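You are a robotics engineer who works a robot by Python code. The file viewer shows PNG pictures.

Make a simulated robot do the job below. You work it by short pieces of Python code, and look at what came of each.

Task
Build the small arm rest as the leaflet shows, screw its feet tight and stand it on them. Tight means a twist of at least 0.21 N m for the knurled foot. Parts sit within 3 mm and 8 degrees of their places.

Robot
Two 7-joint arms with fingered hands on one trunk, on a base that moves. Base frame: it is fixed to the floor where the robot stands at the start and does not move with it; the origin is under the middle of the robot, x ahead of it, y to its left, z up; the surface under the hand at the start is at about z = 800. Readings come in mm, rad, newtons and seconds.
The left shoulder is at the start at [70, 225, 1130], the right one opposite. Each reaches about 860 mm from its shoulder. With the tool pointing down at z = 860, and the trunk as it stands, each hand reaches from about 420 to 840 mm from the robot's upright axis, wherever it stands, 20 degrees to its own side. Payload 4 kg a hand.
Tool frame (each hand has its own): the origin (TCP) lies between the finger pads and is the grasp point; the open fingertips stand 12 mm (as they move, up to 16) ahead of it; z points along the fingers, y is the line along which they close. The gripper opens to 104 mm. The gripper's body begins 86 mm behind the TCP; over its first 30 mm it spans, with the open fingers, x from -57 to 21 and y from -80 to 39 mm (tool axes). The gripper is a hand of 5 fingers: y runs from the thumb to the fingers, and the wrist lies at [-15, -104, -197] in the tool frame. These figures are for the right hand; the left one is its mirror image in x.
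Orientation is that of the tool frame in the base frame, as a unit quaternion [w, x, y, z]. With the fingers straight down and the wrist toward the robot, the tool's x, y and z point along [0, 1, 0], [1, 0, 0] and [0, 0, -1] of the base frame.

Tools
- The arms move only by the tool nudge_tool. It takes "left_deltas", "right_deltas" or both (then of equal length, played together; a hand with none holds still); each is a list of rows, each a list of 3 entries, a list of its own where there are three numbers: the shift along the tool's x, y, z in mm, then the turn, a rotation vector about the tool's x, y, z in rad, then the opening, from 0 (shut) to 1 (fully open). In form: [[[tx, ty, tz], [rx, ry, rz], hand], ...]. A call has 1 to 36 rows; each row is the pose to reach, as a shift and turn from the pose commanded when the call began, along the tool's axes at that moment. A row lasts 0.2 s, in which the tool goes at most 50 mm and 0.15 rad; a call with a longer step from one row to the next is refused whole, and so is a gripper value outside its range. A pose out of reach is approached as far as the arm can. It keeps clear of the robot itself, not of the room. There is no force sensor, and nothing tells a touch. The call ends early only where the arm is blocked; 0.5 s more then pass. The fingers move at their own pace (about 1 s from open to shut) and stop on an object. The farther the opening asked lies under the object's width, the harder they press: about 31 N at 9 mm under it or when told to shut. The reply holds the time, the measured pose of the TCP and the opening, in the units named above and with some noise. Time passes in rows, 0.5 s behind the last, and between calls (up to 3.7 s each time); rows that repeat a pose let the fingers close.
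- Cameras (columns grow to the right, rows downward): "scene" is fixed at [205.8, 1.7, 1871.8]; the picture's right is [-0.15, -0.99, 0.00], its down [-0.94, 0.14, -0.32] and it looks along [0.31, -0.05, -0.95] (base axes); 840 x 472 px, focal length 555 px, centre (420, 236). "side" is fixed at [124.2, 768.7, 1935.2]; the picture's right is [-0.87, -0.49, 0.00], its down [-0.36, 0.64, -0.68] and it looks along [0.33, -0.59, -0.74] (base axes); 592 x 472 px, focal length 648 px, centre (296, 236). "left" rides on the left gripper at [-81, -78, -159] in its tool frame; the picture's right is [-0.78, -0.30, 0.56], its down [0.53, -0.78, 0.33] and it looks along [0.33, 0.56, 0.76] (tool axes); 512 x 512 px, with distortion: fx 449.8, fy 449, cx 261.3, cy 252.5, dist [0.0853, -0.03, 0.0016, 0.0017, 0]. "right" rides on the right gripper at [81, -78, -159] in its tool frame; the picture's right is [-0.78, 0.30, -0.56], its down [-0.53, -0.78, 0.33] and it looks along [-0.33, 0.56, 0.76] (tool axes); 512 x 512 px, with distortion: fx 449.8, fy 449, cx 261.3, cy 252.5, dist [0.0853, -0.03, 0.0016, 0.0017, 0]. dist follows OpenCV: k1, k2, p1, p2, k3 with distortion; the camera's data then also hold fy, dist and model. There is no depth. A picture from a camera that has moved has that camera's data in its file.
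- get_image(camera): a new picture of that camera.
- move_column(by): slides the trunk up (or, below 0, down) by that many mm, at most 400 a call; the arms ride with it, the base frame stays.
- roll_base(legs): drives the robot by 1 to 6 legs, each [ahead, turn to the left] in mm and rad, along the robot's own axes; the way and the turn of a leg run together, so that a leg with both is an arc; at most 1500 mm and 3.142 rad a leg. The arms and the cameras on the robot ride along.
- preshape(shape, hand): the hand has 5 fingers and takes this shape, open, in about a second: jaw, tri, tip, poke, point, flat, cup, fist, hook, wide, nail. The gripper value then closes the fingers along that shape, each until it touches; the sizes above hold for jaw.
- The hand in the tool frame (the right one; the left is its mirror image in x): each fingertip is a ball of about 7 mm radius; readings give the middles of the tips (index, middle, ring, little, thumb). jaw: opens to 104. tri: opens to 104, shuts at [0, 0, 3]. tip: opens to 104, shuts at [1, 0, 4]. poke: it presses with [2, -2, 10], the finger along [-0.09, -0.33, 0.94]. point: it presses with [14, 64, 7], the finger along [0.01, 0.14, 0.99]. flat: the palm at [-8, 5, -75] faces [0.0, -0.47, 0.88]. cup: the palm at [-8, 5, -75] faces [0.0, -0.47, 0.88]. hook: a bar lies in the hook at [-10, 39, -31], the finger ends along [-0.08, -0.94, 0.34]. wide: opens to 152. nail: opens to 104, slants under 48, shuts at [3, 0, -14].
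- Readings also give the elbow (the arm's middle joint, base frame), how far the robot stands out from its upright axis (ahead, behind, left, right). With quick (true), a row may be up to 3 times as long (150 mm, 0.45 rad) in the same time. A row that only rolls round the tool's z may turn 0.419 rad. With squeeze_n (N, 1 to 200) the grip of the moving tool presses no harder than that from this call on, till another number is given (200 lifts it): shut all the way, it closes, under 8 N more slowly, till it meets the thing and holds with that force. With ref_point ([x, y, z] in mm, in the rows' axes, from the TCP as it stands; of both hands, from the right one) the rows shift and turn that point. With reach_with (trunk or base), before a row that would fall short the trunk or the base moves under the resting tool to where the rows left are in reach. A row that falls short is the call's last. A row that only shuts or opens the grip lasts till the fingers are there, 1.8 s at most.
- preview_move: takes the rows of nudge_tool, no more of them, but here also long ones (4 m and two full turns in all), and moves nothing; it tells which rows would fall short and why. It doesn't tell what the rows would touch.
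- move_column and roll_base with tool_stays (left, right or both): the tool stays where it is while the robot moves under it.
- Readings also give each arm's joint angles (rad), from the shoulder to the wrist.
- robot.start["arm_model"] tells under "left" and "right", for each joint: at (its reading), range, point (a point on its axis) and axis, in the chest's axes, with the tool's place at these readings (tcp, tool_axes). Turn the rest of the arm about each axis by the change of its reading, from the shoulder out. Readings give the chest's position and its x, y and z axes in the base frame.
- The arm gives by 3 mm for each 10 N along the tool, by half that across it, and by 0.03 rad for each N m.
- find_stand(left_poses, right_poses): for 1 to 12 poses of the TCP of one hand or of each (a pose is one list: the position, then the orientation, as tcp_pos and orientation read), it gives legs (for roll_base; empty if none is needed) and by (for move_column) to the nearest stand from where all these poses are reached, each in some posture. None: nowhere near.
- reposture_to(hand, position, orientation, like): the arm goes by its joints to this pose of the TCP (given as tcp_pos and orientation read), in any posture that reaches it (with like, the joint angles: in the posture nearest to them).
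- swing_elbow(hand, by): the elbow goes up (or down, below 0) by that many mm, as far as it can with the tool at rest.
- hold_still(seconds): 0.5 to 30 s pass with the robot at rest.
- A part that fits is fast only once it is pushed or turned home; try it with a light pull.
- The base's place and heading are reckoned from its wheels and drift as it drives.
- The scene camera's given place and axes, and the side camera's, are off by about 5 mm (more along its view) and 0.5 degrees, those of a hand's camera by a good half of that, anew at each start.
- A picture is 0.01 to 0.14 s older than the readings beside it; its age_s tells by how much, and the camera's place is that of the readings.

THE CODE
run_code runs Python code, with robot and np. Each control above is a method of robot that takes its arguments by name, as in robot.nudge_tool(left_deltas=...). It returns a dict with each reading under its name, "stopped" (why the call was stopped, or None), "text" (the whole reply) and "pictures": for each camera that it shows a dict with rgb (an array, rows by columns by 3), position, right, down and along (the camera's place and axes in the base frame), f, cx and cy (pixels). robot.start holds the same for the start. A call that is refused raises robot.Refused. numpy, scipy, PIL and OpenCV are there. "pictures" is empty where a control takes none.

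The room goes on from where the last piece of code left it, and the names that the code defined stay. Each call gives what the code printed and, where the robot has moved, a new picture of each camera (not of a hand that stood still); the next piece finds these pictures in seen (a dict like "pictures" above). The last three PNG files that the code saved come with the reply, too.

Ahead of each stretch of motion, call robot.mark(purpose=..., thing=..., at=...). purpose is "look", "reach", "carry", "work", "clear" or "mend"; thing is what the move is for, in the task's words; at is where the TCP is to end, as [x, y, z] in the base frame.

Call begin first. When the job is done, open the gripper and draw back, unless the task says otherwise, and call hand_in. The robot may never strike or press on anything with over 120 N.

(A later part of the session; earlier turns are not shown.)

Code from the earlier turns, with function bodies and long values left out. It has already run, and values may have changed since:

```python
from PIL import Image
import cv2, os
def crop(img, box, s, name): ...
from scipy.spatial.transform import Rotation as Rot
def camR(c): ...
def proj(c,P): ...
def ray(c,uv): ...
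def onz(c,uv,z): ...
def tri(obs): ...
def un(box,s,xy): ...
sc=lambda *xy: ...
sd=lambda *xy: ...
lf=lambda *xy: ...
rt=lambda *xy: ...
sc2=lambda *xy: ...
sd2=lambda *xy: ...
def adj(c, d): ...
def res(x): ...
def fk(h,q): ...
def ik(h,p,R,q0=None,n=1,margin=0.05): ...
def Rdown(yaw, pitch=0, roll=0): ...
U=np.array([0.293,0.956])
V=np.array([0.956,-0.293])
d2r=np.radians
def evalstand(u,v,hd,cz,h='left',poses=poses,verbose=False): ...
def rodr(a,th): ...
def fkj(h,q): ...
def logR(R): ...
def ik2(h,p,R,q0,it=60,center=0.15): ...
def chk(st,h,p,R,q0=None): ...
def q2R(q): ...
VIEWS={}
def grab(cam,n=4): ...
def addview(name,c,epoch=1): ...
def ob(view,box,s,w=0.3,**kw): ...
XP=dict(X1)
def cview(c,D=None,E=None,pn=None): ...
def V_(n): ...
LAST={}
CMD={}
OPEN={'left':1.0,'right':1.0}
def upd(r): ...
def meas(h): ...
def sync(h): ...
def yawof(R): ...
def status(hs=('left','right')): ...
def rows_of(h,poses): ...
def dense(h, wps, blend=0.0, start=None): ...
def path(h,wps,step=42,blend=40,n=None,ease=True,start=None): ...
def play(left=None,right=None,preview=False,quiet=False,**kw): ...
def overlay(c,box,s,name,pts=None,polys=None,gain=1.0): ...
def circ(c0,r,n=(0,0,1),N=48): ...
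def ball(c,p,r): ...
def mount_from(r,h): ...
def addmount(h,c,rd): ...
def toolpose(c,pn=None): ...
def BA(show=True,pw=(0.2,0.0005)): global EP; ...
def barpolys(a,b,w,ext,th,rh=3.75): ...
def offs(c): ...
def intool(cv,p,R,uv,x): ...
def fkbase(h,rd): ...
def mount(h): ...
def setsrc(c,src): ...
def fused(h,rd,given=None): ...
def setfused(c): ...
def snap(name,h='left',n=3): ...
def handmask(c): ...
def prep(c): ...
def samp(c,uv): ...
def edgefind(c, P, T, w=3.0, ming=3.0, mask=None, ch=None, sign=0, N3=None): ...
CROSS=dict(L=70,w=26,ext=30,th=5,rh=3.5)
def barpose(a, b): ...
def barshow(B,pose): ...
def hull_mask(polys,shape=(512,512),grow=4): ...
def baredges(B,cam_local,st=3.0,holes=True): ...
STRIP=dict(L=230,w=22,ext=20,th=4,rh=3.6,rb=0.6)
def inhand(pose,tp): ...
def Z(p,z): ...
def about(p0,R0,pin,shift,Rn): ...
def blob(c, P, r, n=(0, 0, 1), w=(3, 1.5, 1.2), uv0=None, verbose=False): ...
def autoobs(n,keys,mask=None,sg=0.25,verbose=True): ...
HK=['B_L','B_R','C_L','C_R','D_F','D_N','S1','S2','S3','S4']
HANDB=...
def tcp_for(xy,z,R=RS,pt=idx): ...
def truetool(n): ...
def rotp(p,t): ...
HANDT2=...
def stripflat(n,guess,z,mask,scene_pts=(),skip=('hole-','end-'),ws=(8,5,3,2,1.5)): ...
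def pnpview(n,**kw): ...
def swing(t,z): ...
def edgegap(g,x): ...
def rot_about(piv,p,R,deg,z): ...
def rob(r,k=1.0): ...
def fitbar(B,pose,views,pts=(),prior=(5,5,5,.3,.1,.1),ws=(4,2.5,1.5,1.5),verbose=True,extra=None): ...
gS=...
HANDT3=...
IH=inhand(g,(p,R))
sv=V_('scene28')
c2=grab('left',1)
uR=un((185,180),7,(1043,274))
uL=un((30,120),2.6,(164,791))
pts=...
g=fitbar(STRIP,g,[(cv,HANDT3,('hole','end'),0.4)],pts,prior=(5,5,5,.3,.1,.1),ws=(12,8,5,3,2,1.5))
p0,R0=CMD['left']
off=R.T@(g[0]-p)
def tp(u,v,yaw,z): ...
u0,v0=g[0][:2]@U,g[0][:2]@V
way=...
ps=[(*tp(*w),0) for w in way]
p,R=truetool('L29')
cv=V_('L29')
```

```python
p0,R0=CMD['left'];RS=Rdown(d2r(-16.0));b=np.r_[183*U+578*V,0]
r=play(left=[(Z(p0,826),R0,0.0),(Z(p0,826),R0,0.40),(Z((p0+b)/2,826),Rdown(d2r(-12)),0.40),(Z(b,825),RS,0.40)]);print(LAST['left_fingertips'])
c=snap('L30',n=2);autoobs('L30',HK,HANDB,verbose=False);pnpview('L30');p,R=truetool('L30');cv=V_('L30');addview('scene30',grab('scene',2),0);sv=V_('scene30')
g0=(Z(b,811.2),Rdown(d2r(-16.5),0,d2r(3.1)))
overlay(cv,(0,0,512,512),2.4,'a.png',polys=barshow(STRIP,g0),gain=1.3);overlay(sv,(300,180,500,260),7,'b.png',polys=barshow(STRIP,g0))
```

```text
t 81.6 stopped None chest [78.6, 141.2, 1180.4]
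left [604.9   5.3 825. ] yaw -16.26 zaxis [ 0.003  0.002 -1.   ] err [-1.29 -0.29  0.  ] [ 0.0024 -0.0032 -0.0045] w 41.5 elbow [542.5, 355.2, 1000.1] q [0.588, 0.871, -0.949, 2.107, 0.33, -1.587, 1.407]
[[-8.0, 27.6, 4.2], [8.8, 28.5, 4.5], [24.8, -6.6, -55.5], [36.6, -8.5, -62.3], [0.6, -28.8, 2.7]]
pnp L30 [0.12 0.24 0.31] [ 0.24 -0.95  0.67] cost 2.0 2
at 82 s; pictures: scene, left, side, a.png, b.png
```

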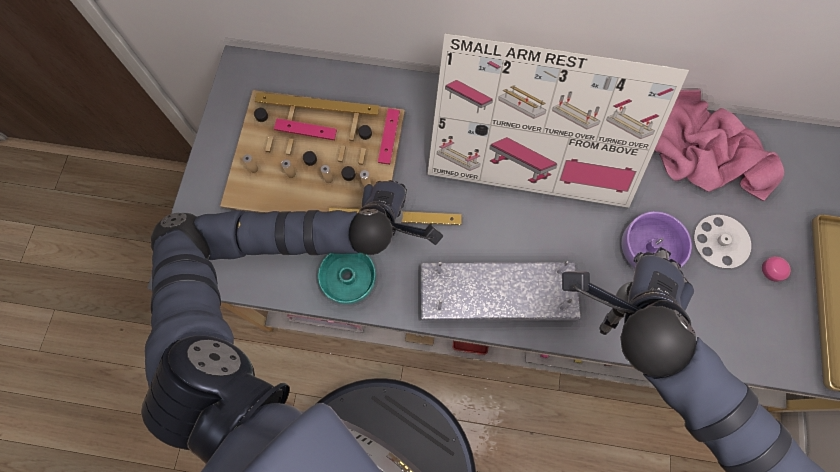

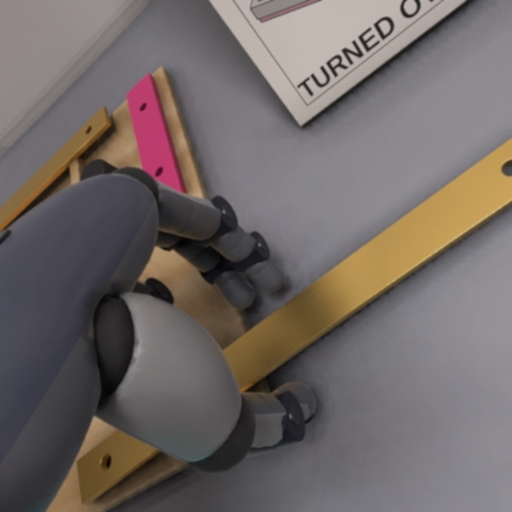

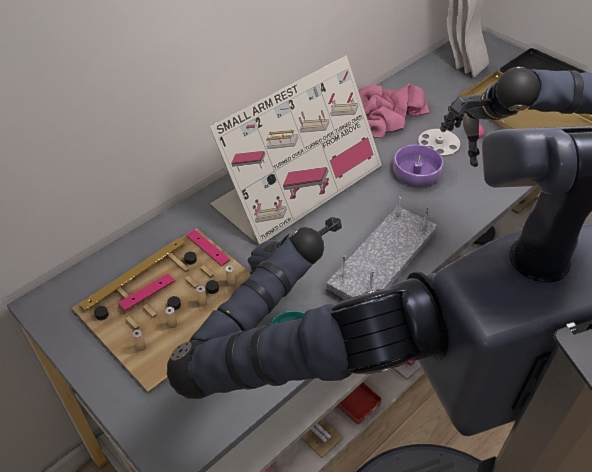

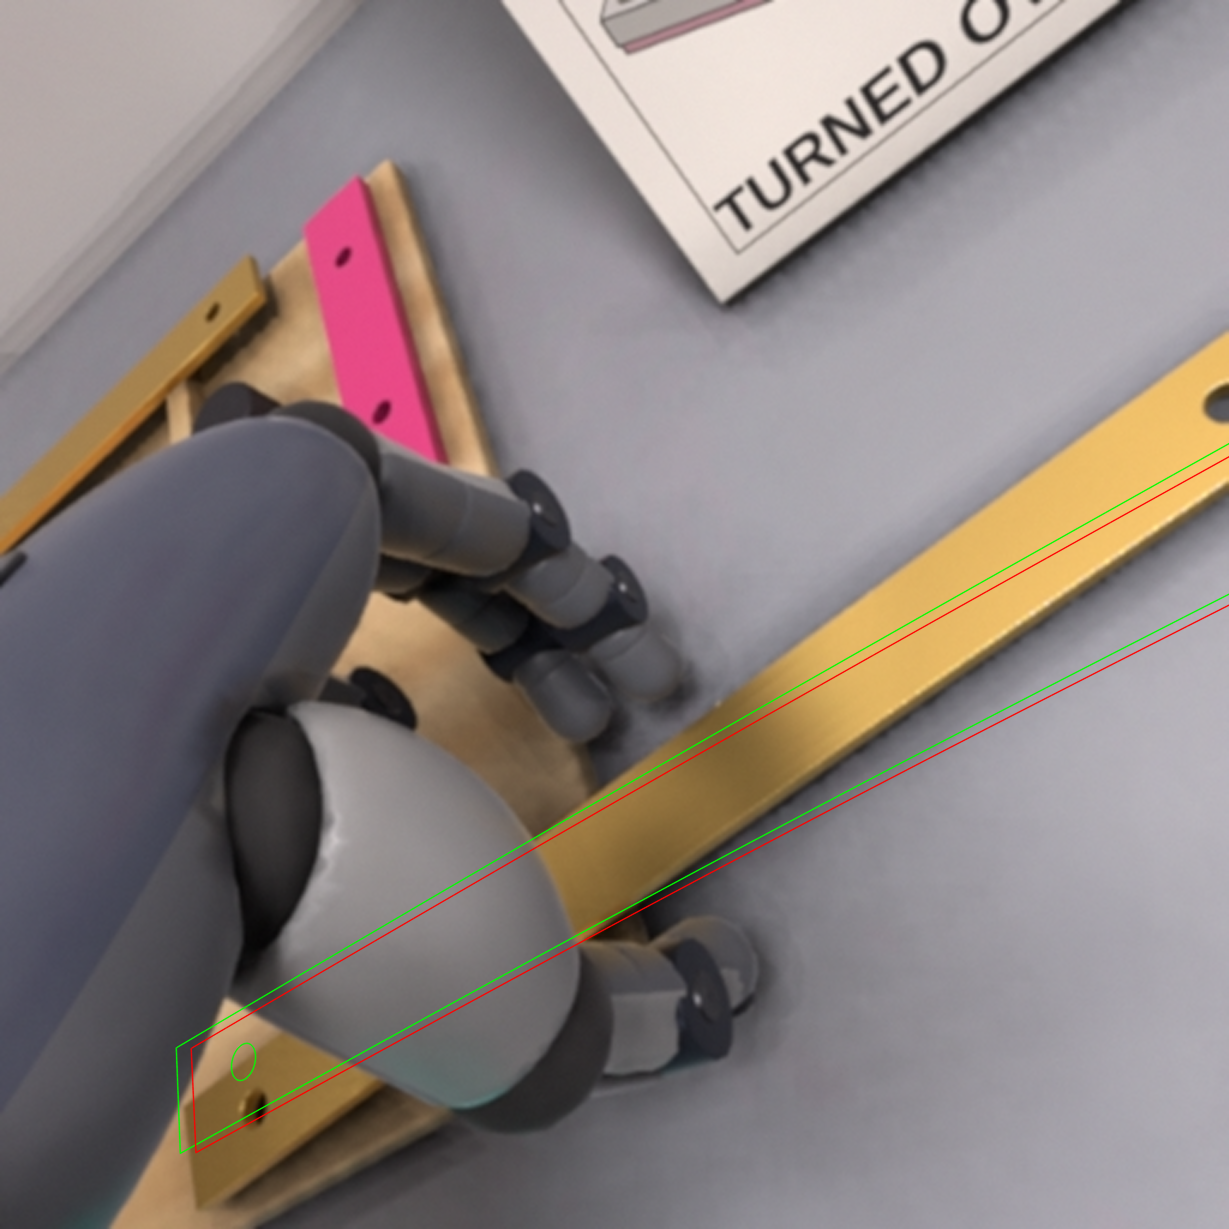

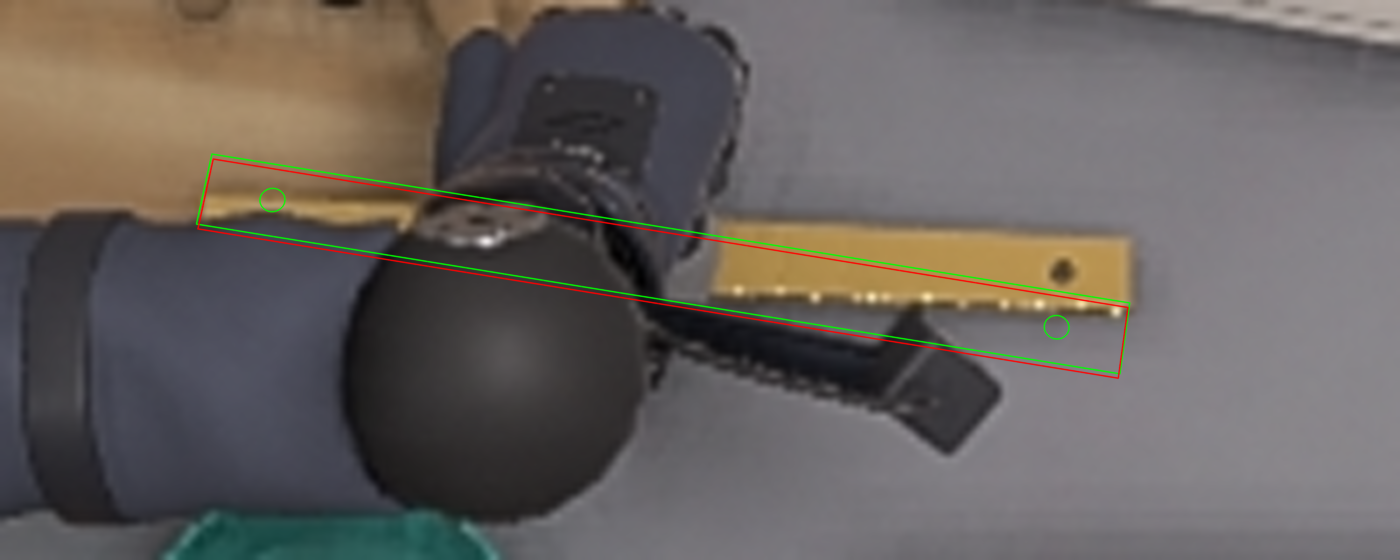

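```python
uR=un((300,180),7,(1062,271));uL=np.array([253,1107])/2.4
g0=barpose(onz(sv,uR,804.9),onz(cv,uL,817.4))
gS=fitbar(STRIP,g0,[(cv,HANDT2,('end-',),0.4)],[(sv,(-115,0,0),uR,0.4),(cv,(115,0,0),uL,0.7)],prior=(3,3,1,.007,.005,.05),ws=(4,3,2,1.5));print(gS[0],yawof(gS[1]),gS[1][2]);inhand(gS,(p,R))
print('tray edge in strip frame',[gS[1].T@(onz(cv,np.array(uv)/2.4,808.3)-gS[0]) for uv in((590,770),(490,470),(645,930))])
overlay(cv,(30,120,512,512),2.6,'a.png',polys=barshow(STRIP,gS),gain=1.3)
```

```text
left side-1 46 out 0.07 sd 0.14;   left side+1 53 out 0.14 sd 0.10;   left hole-1 8 out 0.05 sd 0.12;   left end+1 12 out -0.01 sd 0.12;   left hole+1 20 out 0.32 sd 0.24;
    pt scene (-115, 0, 0) [0.05 0.  ]
    pt left (115, 0, 0) [-0.46 -1.01]
    moved [0.57 0.05 0.68] [-0.29 -0.28 -0.  ] sd [0.17 0.14 0.25] [0.32 0.17 0.1 ]
[609.81   4.6  810.5 ] -9.644285339911821 [ 0.05  0.01 -1.  ]
in hand [ 0.18  4.78 14.51] deg [ 0.06  2.64 -6.51]
tray edge in strip frame [array([14.93, 18.17,  3.04]), array([  6.23, 106.06,   3.06]), array([ 17.94, -16.54,   3.02])]
at 82 s; pictures: a.png
```

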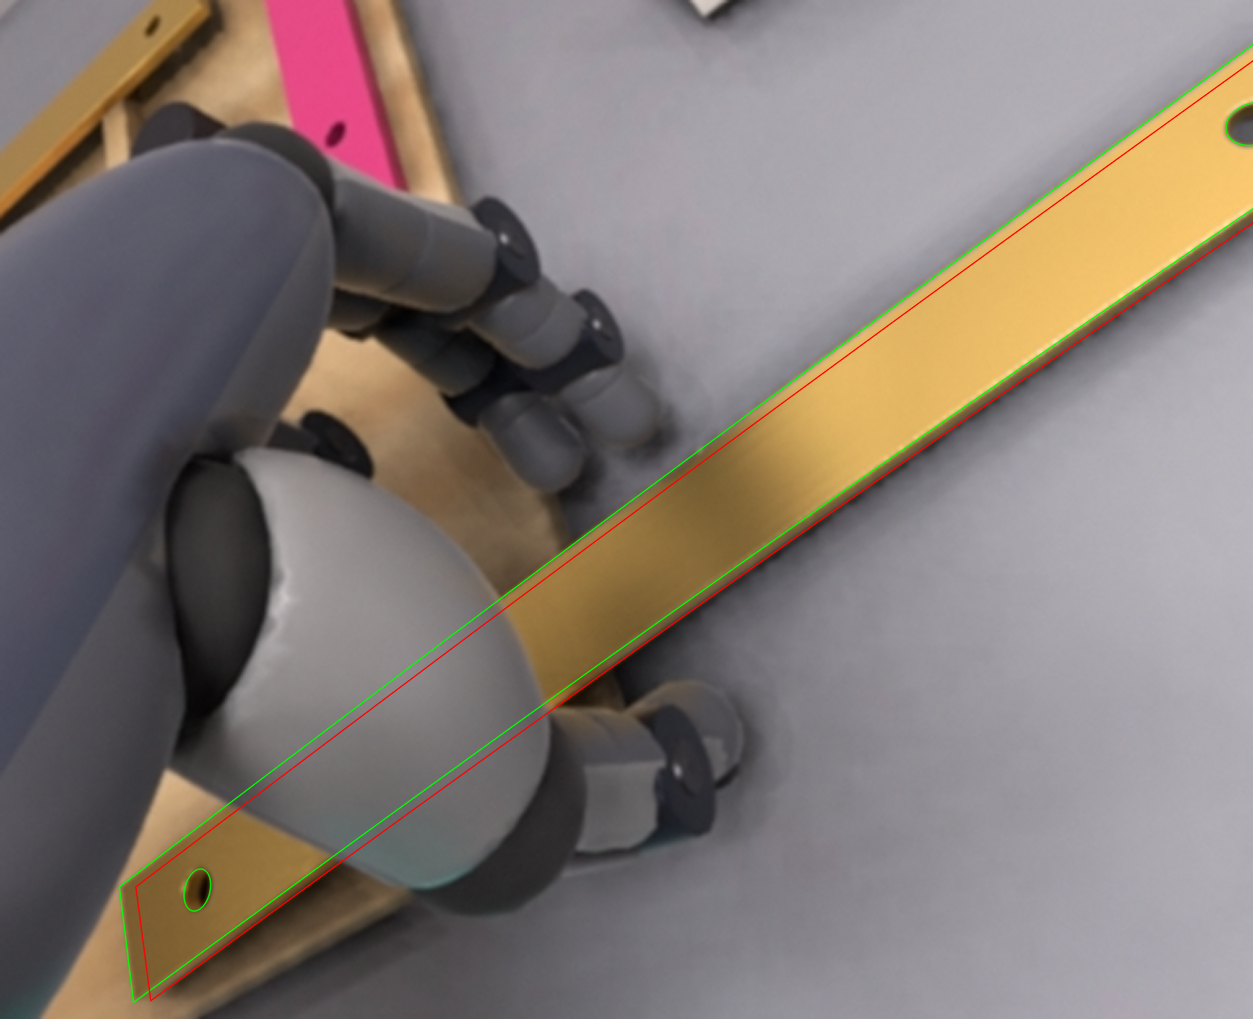

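```python
RS=Rdown(d2r(-9.5),pitch=d2r(1.5),roll=d2r(1.5));gp=Z(gS[0]+RS@np.array([-3.8,0.3,0]),809.8)
robot.mark(purpose="reach",thing="long strip",at=gp.round().tolist())
r=play(left=[(Z(gp,823),RS,0.32),(Z(gp,815),RS,0.32),(gp,RS,0.32),(gp,RS,0.0),(gp,RS,0.0)],squeeze_n=10);print(LAST['left_fingertips'])
c=snap('L31',n=2);autoobs('L31',HK,HANDB,verbose=False);pnpview('L31');p,R=truetool('L31');cv=V_('L31')
print(p,[ (p+R@tt).round(1) for tt in c['tips'][[0,1,4]]])
g=fitbar(STRIP,gS,[(cv,HANDT3,('hole-','end-'),0.4)],prior=(3,3,.7,.01,.005,.05),ws=(8,5,3,2,1.5));print(g[0],yawof(g[1]),g[1][2]);IH=inhand(g,(p,R))
overlay(cv,(30,120,512,512),2.6,'a.png',polys=barshow(STRIP,g),gain=1.3);overlay(cv,(200,250,340,430),7,'b.png',gain=1.8)
```

```text
t 83.9 stopped None chest [79.3, 141.7, 1180.8]
left [612.9  -0.4 812.6] yaw -9.56 zaxis [-0.012  0.024 -1.   ] err [ 3.42 -1.2   2.8 ] [-0.0064 -0.0093 -0.0009] w 15.4 elbow [538.2, 336.4, 987.9] q [0.599, 0.796, -0.949, 2.026, 0.307, -1.667, 1.461]
[[-9.4, 16.3, 4.3], [8.6, 16.1, 3.0], [24.6, -7.3, -58.8], [36.5, -8.0, -65.2], [0.3, -15.1, 3.0]]
pnp L31 [-0.22  1.08 -0.13] [0.29 0.67 0.6 ] cost 4.3 3
[611.84   0.8  812.95] [array([626.3, -11. , 808.2]), array([629.1,   6.7, 809.9]), array([597. ,   3.7, 810.2])]
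   left side-1 46 out -0.03 sd 0.16;   left side+1 30 out -0.03 sd 0.08;   left hole+1 6 out 0.03 sd 0.08;
    moved [0.14 3.15 0.26] [0.18 0.06 0.69] sd [0.94 0.22 0.51] [0.52 0.25 0.11]
[612.95   4.22 810.26] -10.322790488078565 [ 0.05  0.   -1.  ]
in hand [3.49 0.57 2.76] deg [-1.03  1.57  0.83]
at 84 s; pictures: scene, left, side, a.png, b.png
```

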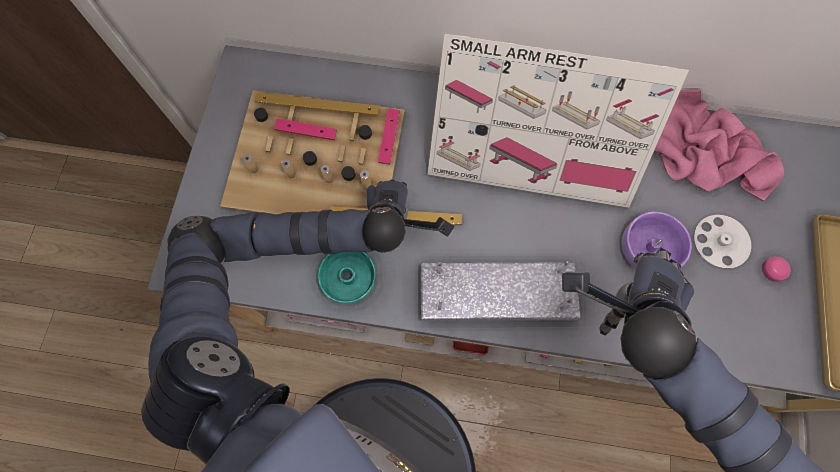

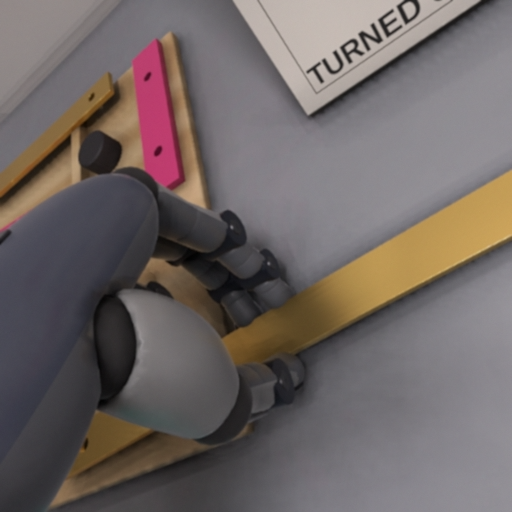

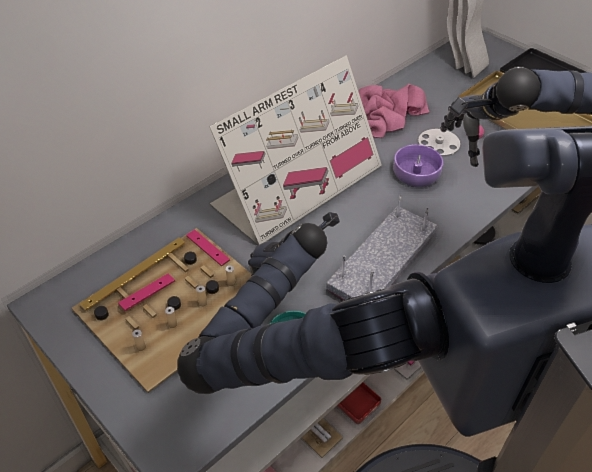

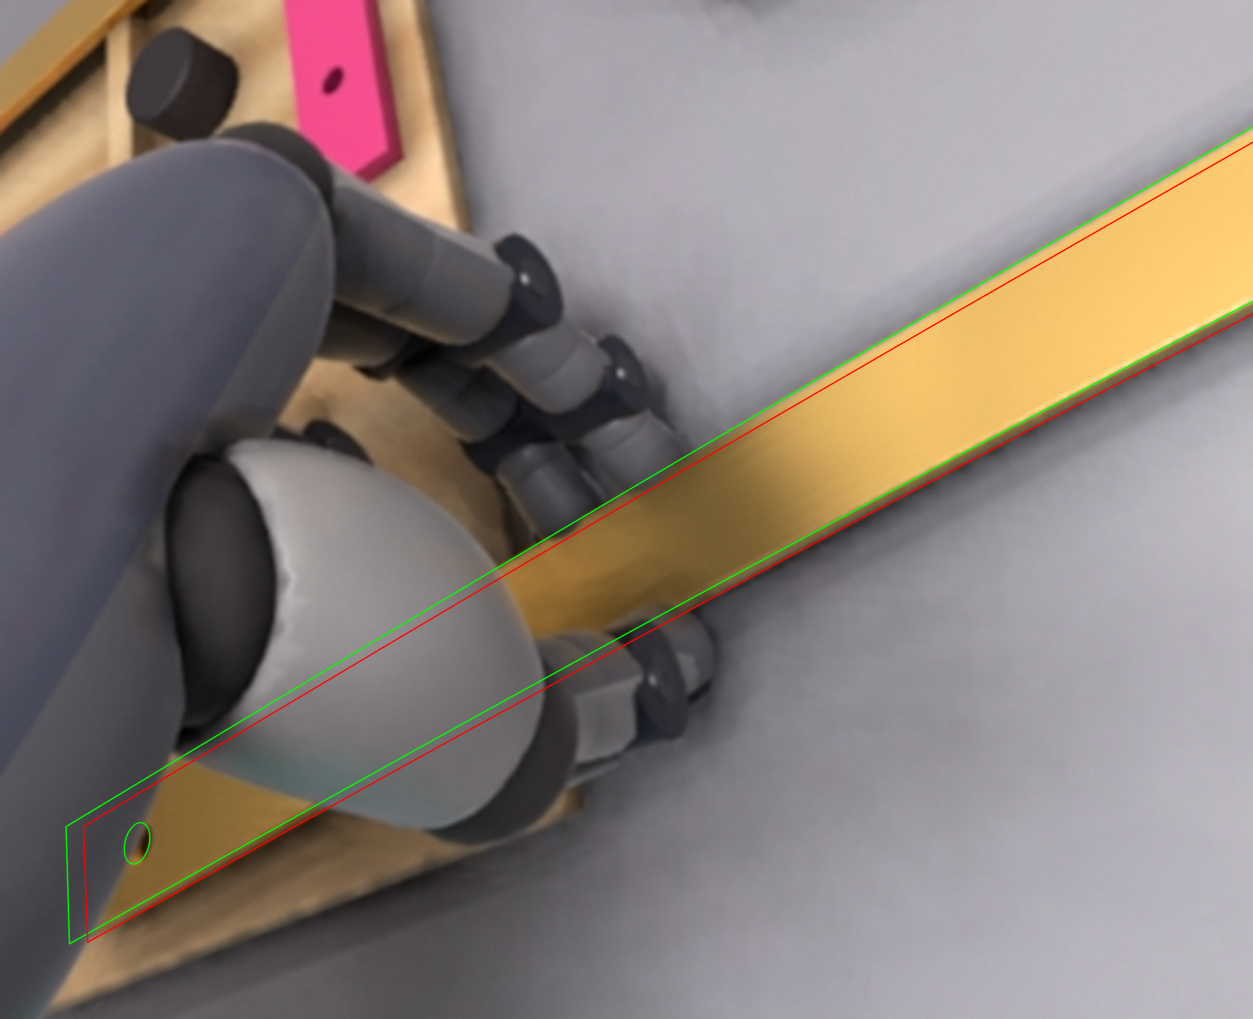

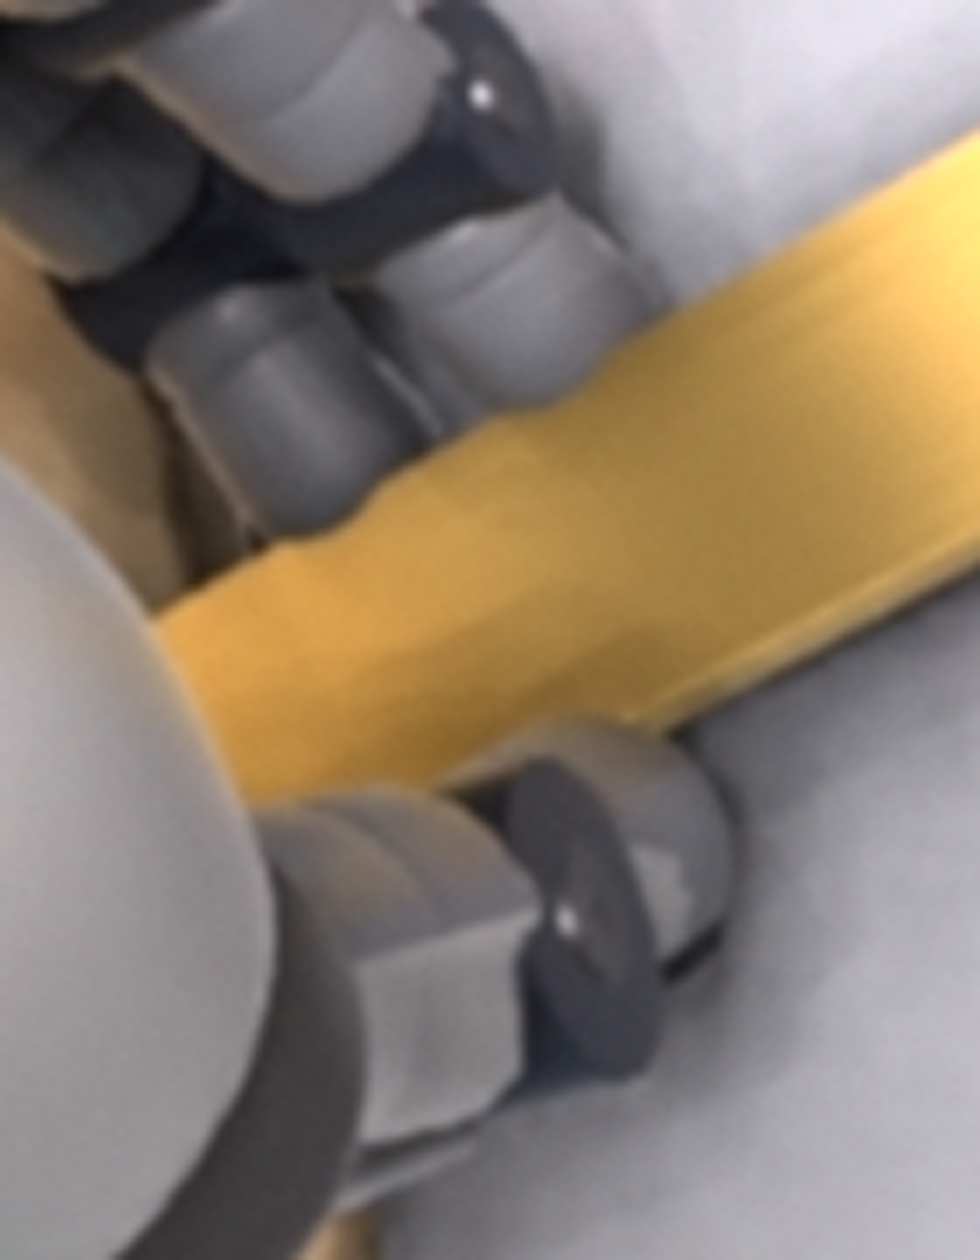

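```python
import inspect
print(status())
print(CMD, OPEN)
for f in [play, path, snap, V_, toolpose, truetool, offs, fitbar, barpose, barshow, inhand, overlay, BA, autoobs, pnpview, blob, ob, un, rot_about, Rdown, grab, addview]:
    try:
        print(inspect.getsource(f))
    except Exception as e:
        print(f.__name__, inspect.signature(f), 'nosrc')
```

```text
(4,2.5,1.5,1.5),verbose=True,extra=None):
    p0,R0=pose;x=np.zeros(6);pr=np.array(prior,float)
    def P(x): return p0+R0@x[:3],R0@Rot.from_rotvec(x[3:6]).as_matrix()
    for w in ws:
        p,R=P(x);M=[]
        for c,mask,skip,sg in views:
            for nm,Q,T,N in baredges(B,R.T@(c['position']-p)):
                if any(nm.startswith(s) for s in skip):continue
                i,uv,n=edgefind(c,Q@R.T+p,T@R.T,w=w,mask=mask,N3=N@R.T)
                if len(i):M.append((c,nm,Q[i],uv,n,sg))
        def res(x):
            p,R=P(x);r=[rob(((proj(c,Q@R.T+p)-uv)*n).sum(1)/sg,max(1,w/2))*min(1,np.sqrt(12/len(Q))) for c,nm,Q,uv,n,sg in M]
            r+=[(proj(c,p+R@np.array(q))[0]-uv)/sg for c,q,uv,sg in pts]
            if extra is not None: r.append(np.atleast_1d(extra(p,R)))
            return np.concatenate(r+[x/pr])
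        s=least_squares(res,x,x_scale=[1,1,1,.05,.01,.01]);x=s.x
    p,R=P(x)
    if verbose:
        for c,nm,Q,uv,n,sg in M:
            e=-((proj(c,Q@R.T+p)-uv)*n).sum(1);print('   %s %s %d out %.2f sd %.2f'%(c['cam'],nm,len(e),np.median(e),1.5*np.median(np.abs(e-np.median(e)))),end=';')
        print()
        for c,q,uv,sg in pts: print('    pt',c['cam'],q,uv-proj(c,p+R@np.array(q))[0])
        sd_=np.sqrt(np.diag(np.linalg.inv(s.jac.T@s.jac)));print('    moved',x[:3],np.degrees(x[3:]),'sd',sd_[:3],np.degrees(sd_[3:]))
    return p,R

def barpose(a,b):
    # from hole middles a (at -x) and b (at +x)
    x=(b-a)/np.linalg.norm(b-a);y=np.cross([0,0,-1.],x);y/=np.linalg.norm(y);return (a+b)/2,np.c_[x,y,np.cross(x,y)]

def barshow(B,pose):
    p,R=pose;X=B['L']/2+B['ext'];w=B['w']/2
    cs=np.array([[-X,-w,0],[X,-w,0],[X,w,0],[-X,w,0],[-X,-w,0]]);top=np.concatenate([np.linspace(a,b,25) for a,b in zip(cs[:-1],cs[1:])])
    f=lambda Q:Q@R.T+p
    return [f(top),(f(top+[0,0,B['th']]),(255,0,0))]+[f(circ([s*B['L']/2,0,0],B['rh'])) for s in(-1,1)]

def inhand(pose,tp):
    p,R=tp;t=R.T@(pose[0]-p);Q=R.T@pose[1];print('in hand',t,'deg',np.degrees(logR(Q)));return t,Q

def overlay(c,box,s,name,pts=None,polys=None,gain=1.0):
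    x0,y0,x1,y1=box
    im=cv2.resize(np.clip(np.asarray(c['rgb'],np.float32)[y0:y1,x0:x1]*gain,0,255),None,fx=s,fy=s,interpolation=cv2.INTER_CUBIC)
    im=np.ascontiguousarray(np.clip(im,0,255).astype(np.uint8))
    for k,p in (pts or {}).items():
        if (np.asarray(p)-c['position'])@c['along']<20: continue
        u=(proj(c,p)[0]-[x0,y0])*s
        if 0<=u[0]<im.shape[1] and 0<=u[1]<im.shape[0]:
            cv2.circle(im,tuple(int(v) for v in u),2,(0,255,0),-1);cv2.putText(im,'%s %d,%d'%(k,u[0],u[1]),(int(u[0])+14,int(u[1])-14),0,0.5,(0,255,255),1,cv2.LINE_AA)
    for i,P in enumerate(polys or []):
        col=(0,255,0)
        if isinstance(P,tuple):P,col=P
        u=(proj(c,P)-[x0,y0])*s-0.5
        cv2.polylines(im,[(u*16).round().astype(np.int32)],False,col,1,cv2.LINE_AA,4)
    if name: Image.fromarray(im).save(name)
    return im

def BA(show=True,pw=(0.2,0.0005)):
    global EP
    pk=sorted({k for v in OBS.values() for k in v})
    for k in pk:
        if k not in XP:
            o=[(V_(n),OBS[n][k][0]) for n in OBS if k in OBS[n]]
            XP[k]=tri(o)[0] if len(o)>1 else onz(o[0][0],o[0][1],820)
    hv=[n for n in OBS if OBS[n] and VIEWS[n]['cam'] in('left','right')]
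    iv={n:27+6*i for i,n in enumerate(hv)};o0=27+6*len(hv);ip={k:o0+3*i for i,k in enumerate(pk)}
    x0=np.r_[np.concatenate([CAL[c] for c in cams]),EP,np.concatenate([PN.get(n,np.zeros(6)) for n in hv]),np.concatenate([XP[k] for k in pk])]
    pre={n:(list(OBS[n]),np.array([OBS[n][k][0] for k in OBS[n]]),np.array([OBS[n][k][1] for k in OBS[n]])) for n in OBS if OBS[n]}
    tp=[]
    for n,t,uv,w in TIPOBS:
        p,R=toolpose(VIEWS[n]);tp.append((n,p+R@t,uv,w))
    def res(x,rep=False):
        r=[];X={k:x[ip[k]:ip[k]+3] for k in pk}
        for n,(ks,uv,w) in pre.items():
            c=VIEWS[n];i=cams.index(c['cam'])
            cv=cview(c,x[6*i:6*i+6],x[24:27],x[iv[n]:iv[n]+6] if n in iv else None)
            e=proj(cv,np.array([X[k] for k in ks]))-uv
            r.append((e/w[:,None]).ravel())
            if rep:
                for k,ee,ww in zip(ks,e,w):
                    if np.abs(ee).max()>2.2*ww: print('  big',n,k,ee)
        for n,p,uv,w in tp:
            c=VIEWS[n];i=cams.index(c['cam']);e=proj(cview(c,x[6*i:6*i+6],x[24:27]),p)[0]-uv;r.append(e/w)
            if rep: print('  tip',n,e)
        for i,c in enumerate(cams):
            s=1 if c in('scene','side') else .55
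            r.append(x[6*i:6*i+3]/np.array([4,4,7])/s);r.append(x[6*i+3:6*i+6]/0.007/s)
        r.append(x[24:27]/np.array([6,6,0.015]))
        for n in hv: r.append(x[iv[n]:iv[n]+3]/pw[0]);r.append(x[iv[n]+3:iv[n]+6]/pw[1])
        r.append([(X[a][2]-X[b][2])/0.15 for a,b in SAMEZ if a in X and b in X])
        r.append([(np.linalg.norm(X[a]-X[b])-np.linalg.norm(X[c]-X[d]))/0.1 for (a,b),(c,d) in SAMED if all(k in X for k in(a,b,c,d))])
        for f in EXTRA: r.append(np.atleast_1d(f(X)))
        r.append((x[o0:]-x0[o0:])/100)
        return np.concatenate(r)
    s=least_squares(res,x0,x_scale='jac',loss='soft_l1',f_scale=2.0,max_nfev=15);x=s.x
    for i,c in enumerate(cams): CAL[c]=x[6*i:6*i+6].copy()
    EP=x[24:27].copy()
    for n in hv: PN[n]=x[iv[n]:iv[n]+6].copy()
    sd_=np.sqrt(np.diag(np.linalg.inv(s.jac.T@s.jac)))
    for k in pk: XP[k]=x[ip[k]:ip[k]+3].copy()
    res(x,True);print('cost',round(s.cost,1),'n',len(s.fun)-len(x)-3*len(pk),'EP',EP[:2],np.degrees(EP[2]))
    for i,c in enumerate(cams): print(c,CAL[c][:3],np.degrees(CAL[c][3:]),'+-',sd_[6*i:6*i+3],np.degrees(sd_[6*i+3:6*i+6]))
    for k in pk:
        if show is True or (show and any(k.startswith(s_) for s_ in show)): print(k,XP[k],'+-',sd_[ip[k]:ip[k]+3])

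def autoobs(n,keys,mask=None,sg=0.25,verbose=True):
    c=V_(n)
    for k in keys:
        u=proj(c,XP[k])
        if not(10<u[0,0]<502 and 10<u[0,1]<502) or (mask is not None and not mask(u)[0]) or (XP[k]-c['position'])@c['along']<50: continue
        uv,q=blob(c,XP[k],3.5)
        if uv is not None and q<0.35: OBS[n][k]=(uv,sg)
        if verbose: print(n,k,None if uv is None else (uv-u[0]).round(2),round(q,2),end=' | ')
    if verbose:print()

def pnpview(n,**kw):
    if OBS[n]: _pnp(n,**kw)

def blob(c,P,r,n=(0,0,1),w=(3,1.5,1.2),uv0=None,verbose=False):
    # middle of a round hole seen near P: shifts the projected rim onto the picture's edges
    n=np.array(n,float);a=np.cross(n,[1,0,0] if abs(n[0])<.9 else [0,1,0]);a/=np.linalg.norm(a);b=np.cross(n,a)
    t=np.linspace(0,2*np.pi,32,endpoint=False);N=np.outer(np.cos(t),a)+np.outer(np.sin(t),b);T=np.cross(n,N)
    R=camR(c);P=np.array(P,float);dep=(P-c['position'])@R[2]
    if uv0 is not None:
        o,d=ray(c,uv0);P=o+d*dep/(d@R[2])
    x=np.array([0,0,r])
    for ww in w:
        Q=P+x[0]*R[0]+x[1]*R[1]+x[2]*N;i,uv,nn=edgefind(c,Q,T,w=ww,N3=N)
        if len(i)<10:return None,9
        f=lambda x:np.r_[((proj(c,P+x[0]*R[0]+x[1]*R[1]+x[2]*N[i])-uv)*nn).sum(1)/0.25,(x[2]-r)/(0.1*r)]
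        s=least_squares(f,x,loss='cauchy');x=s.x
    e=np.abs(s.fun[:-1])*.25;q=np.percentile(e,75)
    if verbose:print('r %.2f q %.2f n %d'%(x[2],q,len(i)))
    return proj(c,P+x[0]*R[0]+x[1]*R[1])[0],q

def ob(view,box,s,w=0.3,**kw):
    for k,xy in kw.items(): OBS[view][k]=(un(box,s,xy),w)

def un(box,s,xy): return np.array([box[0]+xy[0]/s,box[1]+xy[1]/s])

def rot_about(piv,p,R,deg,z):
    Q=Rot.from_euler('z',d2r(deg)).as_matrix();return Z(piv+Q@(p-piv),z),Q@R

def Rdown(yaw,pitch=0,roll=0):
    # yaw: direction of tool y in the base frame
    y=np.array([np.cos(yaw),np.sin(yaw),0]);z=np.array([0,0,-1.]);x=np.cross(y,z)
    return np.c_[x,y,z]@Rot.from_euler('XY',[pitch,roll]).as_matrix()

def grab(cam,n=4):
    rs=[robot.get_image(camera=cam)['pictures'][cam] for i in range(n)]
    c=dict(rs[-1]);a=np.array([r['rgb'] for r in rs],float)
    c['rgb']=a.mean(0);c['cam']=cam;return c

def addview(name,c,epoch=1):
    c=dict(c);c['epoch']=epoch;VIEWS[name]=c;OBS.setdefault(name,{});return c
at 84 s; pictures: none, as the robot has not moved
```

```python
print(status())
print(CMD, OPEN)
print({k:v.round(1).tolist() for k,v in XP.items()})
print(STRIP,CROSS)
```

```text
t 83.9 stopped None chest [79.3, 141.7, 1180.8]
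left [612.9  -0.4 812.6] yaw -9.56 zaxis [-0.012  0.024 -1.   ] err [ 3.42 -1.2   2.8 ] [-0.0064 -0.0093 -0.0009] w 15.4 elbow [538.2, 336.4, 987.9] q [0.599, 0.796, -0.949, 2.026, 0.307, -1.667, 1.461]
right [ 343.4 -308.9 1081.3] yaw -41.48 zaxis [ 0.  0. -1.] err [-1.2  0.   0.7] [0. 0. 0.] w 103.6 elbow [-15.8, -397.9, 1242.8] q [1.843, 0.883, -1.543, 2.15, 1.229, -1.485, 1.281]
None
{'left': (array([609.48,   0.8 , 809.8 ]), array([[ 0.17,  0.99, -0.02],
       [ 0.99, -0.16,  0.03],
       [ 0.03, -0.03, -1.  ]])), 'right': (array([ 344.6, -308.9, 1080.6]), array([[ 0.66,  0.75,  0.  ],
       [ 0.75, -0.66,  0.  ],
       [ 0.  ,  0.  , -1.  ]]))} {'left': 0.0, 'right': 1.0}
{'A_L': [698.7, 297.8, 812.3], 'A_R': [635.8, 76.5, 812.3], 'B_L': [918.0, 252.3, 819.4], 'B_R': [859.0, 29.9, 819.4], 'C_L': [840.2, 203.3, 821.6], 'C_R': [820.3, 136.5, 816.0], 'D_F': [826.4, -14.3, 813.8], 'D_N': [759.2, 5.5, 813.8], 'S1': [755.6, 285.2, 857.8], 'S2': [733.7, 208.2, 857.8], 'S3': [711.3, 131.5, 857.8], 'S4': [688.9, 54.7, 857.7], 'F1': [877.0, 261.9, 824.0], 'F2': [758.7, 165.9, 824.0], 'F3': [713.7, 89.4, 824.0], 'F4': [803.8, 45.2, 824.0], 'T_NL': [681.1, 357.4, 807.3], 'T_NR': [587.0, 32.6, 807.3], 'T_FL': [948.9, 279.6, 807.3], 'T_FR': [854.6, -45.7, 807.3], 'PFL_top': [475.0, -63.7, 901.5], 'PNL_top': [405.6, -54.5, 901.5], 'PNR_top': [375.3, -282.5, 901.5], 'PFL_b': [475.0, -64.0, 832.7], 'PNL_b': [404.8, -55.1, 832.7], 'PNR_b': [375.0, -282.9, 832.7], 'pad_FL': [498.6, -32.7, 832.8], 'pad_NL': [390.0, -18.4, 832.8], 'pad_NR': [352.9, -314.1, 832.9], 'PFR_top': [444.7, -291.8, 901.5], 'pad_FR': [458.9, -327.0, 832.9], 'A2_R': [657.9, 117.9, 812.3], 'A2_L': [719.6, 339.5, 812.4], 'A3_R': [593.4, 110.7, 803.0]}
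{'L': 230, 'w': 22, 'ext': 20, 'th': 4, 'rh': 3.6, 'rb': 0.6} {'L': 70, 'w': 26, 'ext': 30, 'th': 5, 'rh': 3.5}
at 84 s; pictures: none, as the robot has not moved
```

```python
cs=grab('scene',2);cl=grab('left',2);cr=grab('right',2)
Image.fromarray(cv2.resize(cs['rgb'].astype(np.uint8),None,fx=1.7,fy=1.7,interpolation=cv2.INTER_CUBIC)).save('a.png')
Image.fromarray(cv2.resize(cl['rgb'].astype(np.uint8),None,fx=2,fy=2,interpolation=cv2.INTER_CUBIC)).save('b.png')
Image.fromarray(cv2.resize(cr['rgb'].astype(np.uint8),None,fx=2,fy=2,interpolation=cv2.INTER_CUBIC)).save('c.png')
```

```text
at 84 s; pictures: a.png, b.png, c.png
```

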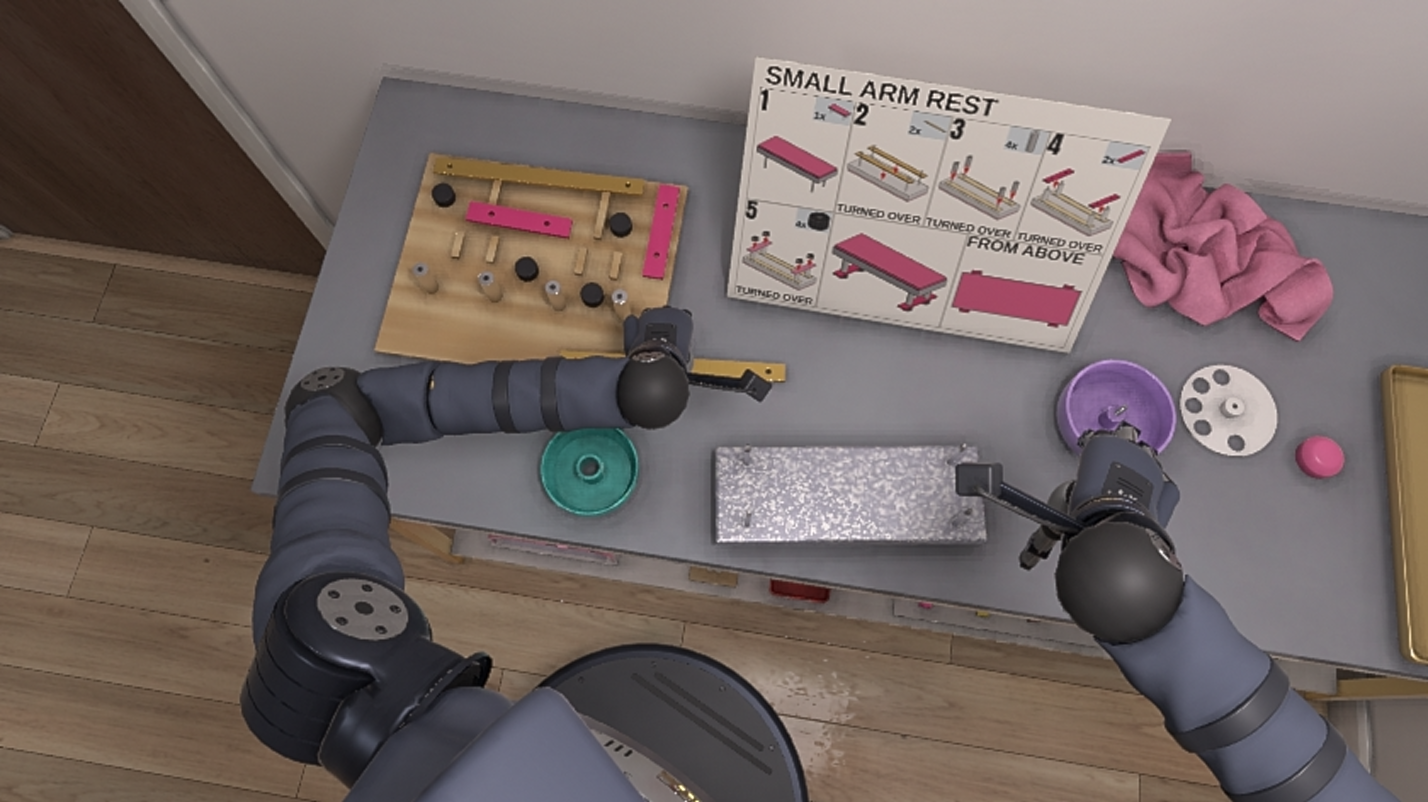

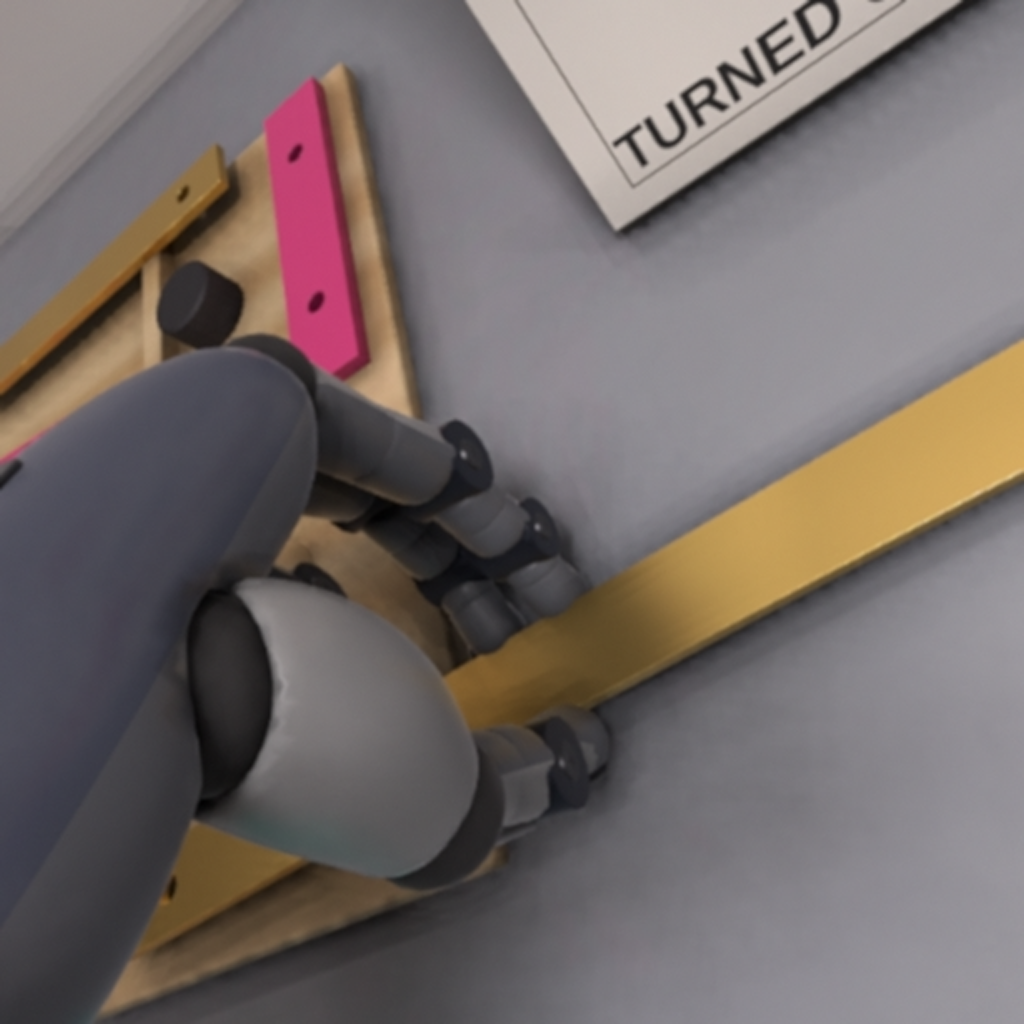

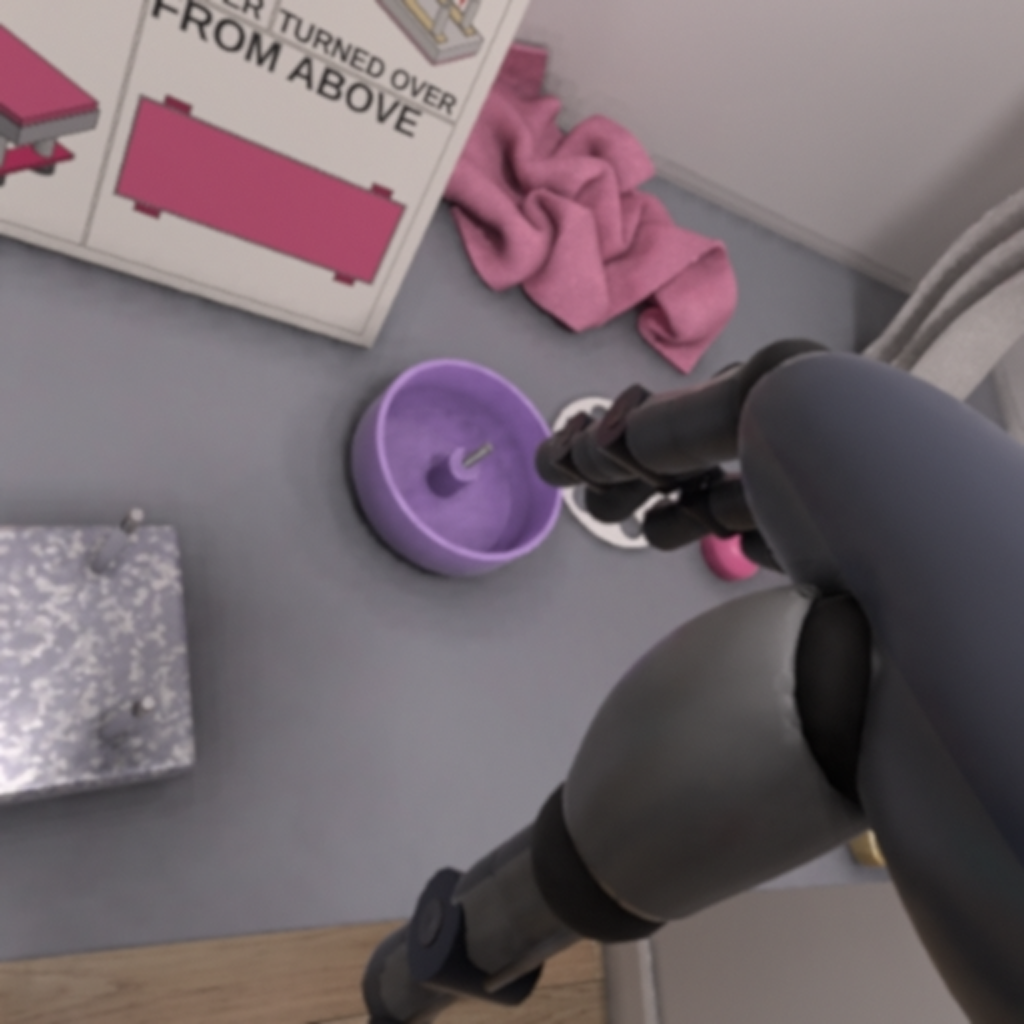

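```python
robot.mark(purpose='carry',thing='long strip',at=[459,-178,840])
p,R=CMD['left']
p1=Z(p+[2,-0.7,0],818);p2=Z(p+[2,-0.7,0],828)
r=play(left=[(p1,R,0.0),(p2,R,0.0)])
c=snap('L32');offs(c);print(np.array(LAST['left_fingertips']))
tp=truetool('L32')
pose=(tp[0]+tp[1]@IH[0],tp[1]@IH[1])
overlay(V_('L32'),(0,100,512,512),2.5,'a.png',polys=barshow(STRIP,pose))
```

```text
t 84.7 stopped None chest [80.9, 141.7, 1180.4]
left [612.4   0.1 828.1] yaw -9.64 zaxis [-0.016  0.031 -0.999] err [ 0.92 -0.    0.1 ] [ 0.001  -0.0056 -0.0025] w 15.8 elbow [546.7, 333.5, 990.0] q [0.621, 0.796, -0.93, 2.047, 0.34, -1.703, 1.44]
campose [612.38  -0.63 827.39] yaw -9.74 minus cmd [ 0.9  -0.73 -0.61] [ 0.0006 -0.0027 -0.0042]
[[ -7.5  15.7   3.6]
 [  7.8  16.    3.9]
 [ 24.7  -5.7 -64.5]
 [ 35.7  -6.3 -68.8]
 [  0.3 -15.1   3. ]]
at 85 s; pictures: scene, left, side, a.png
```

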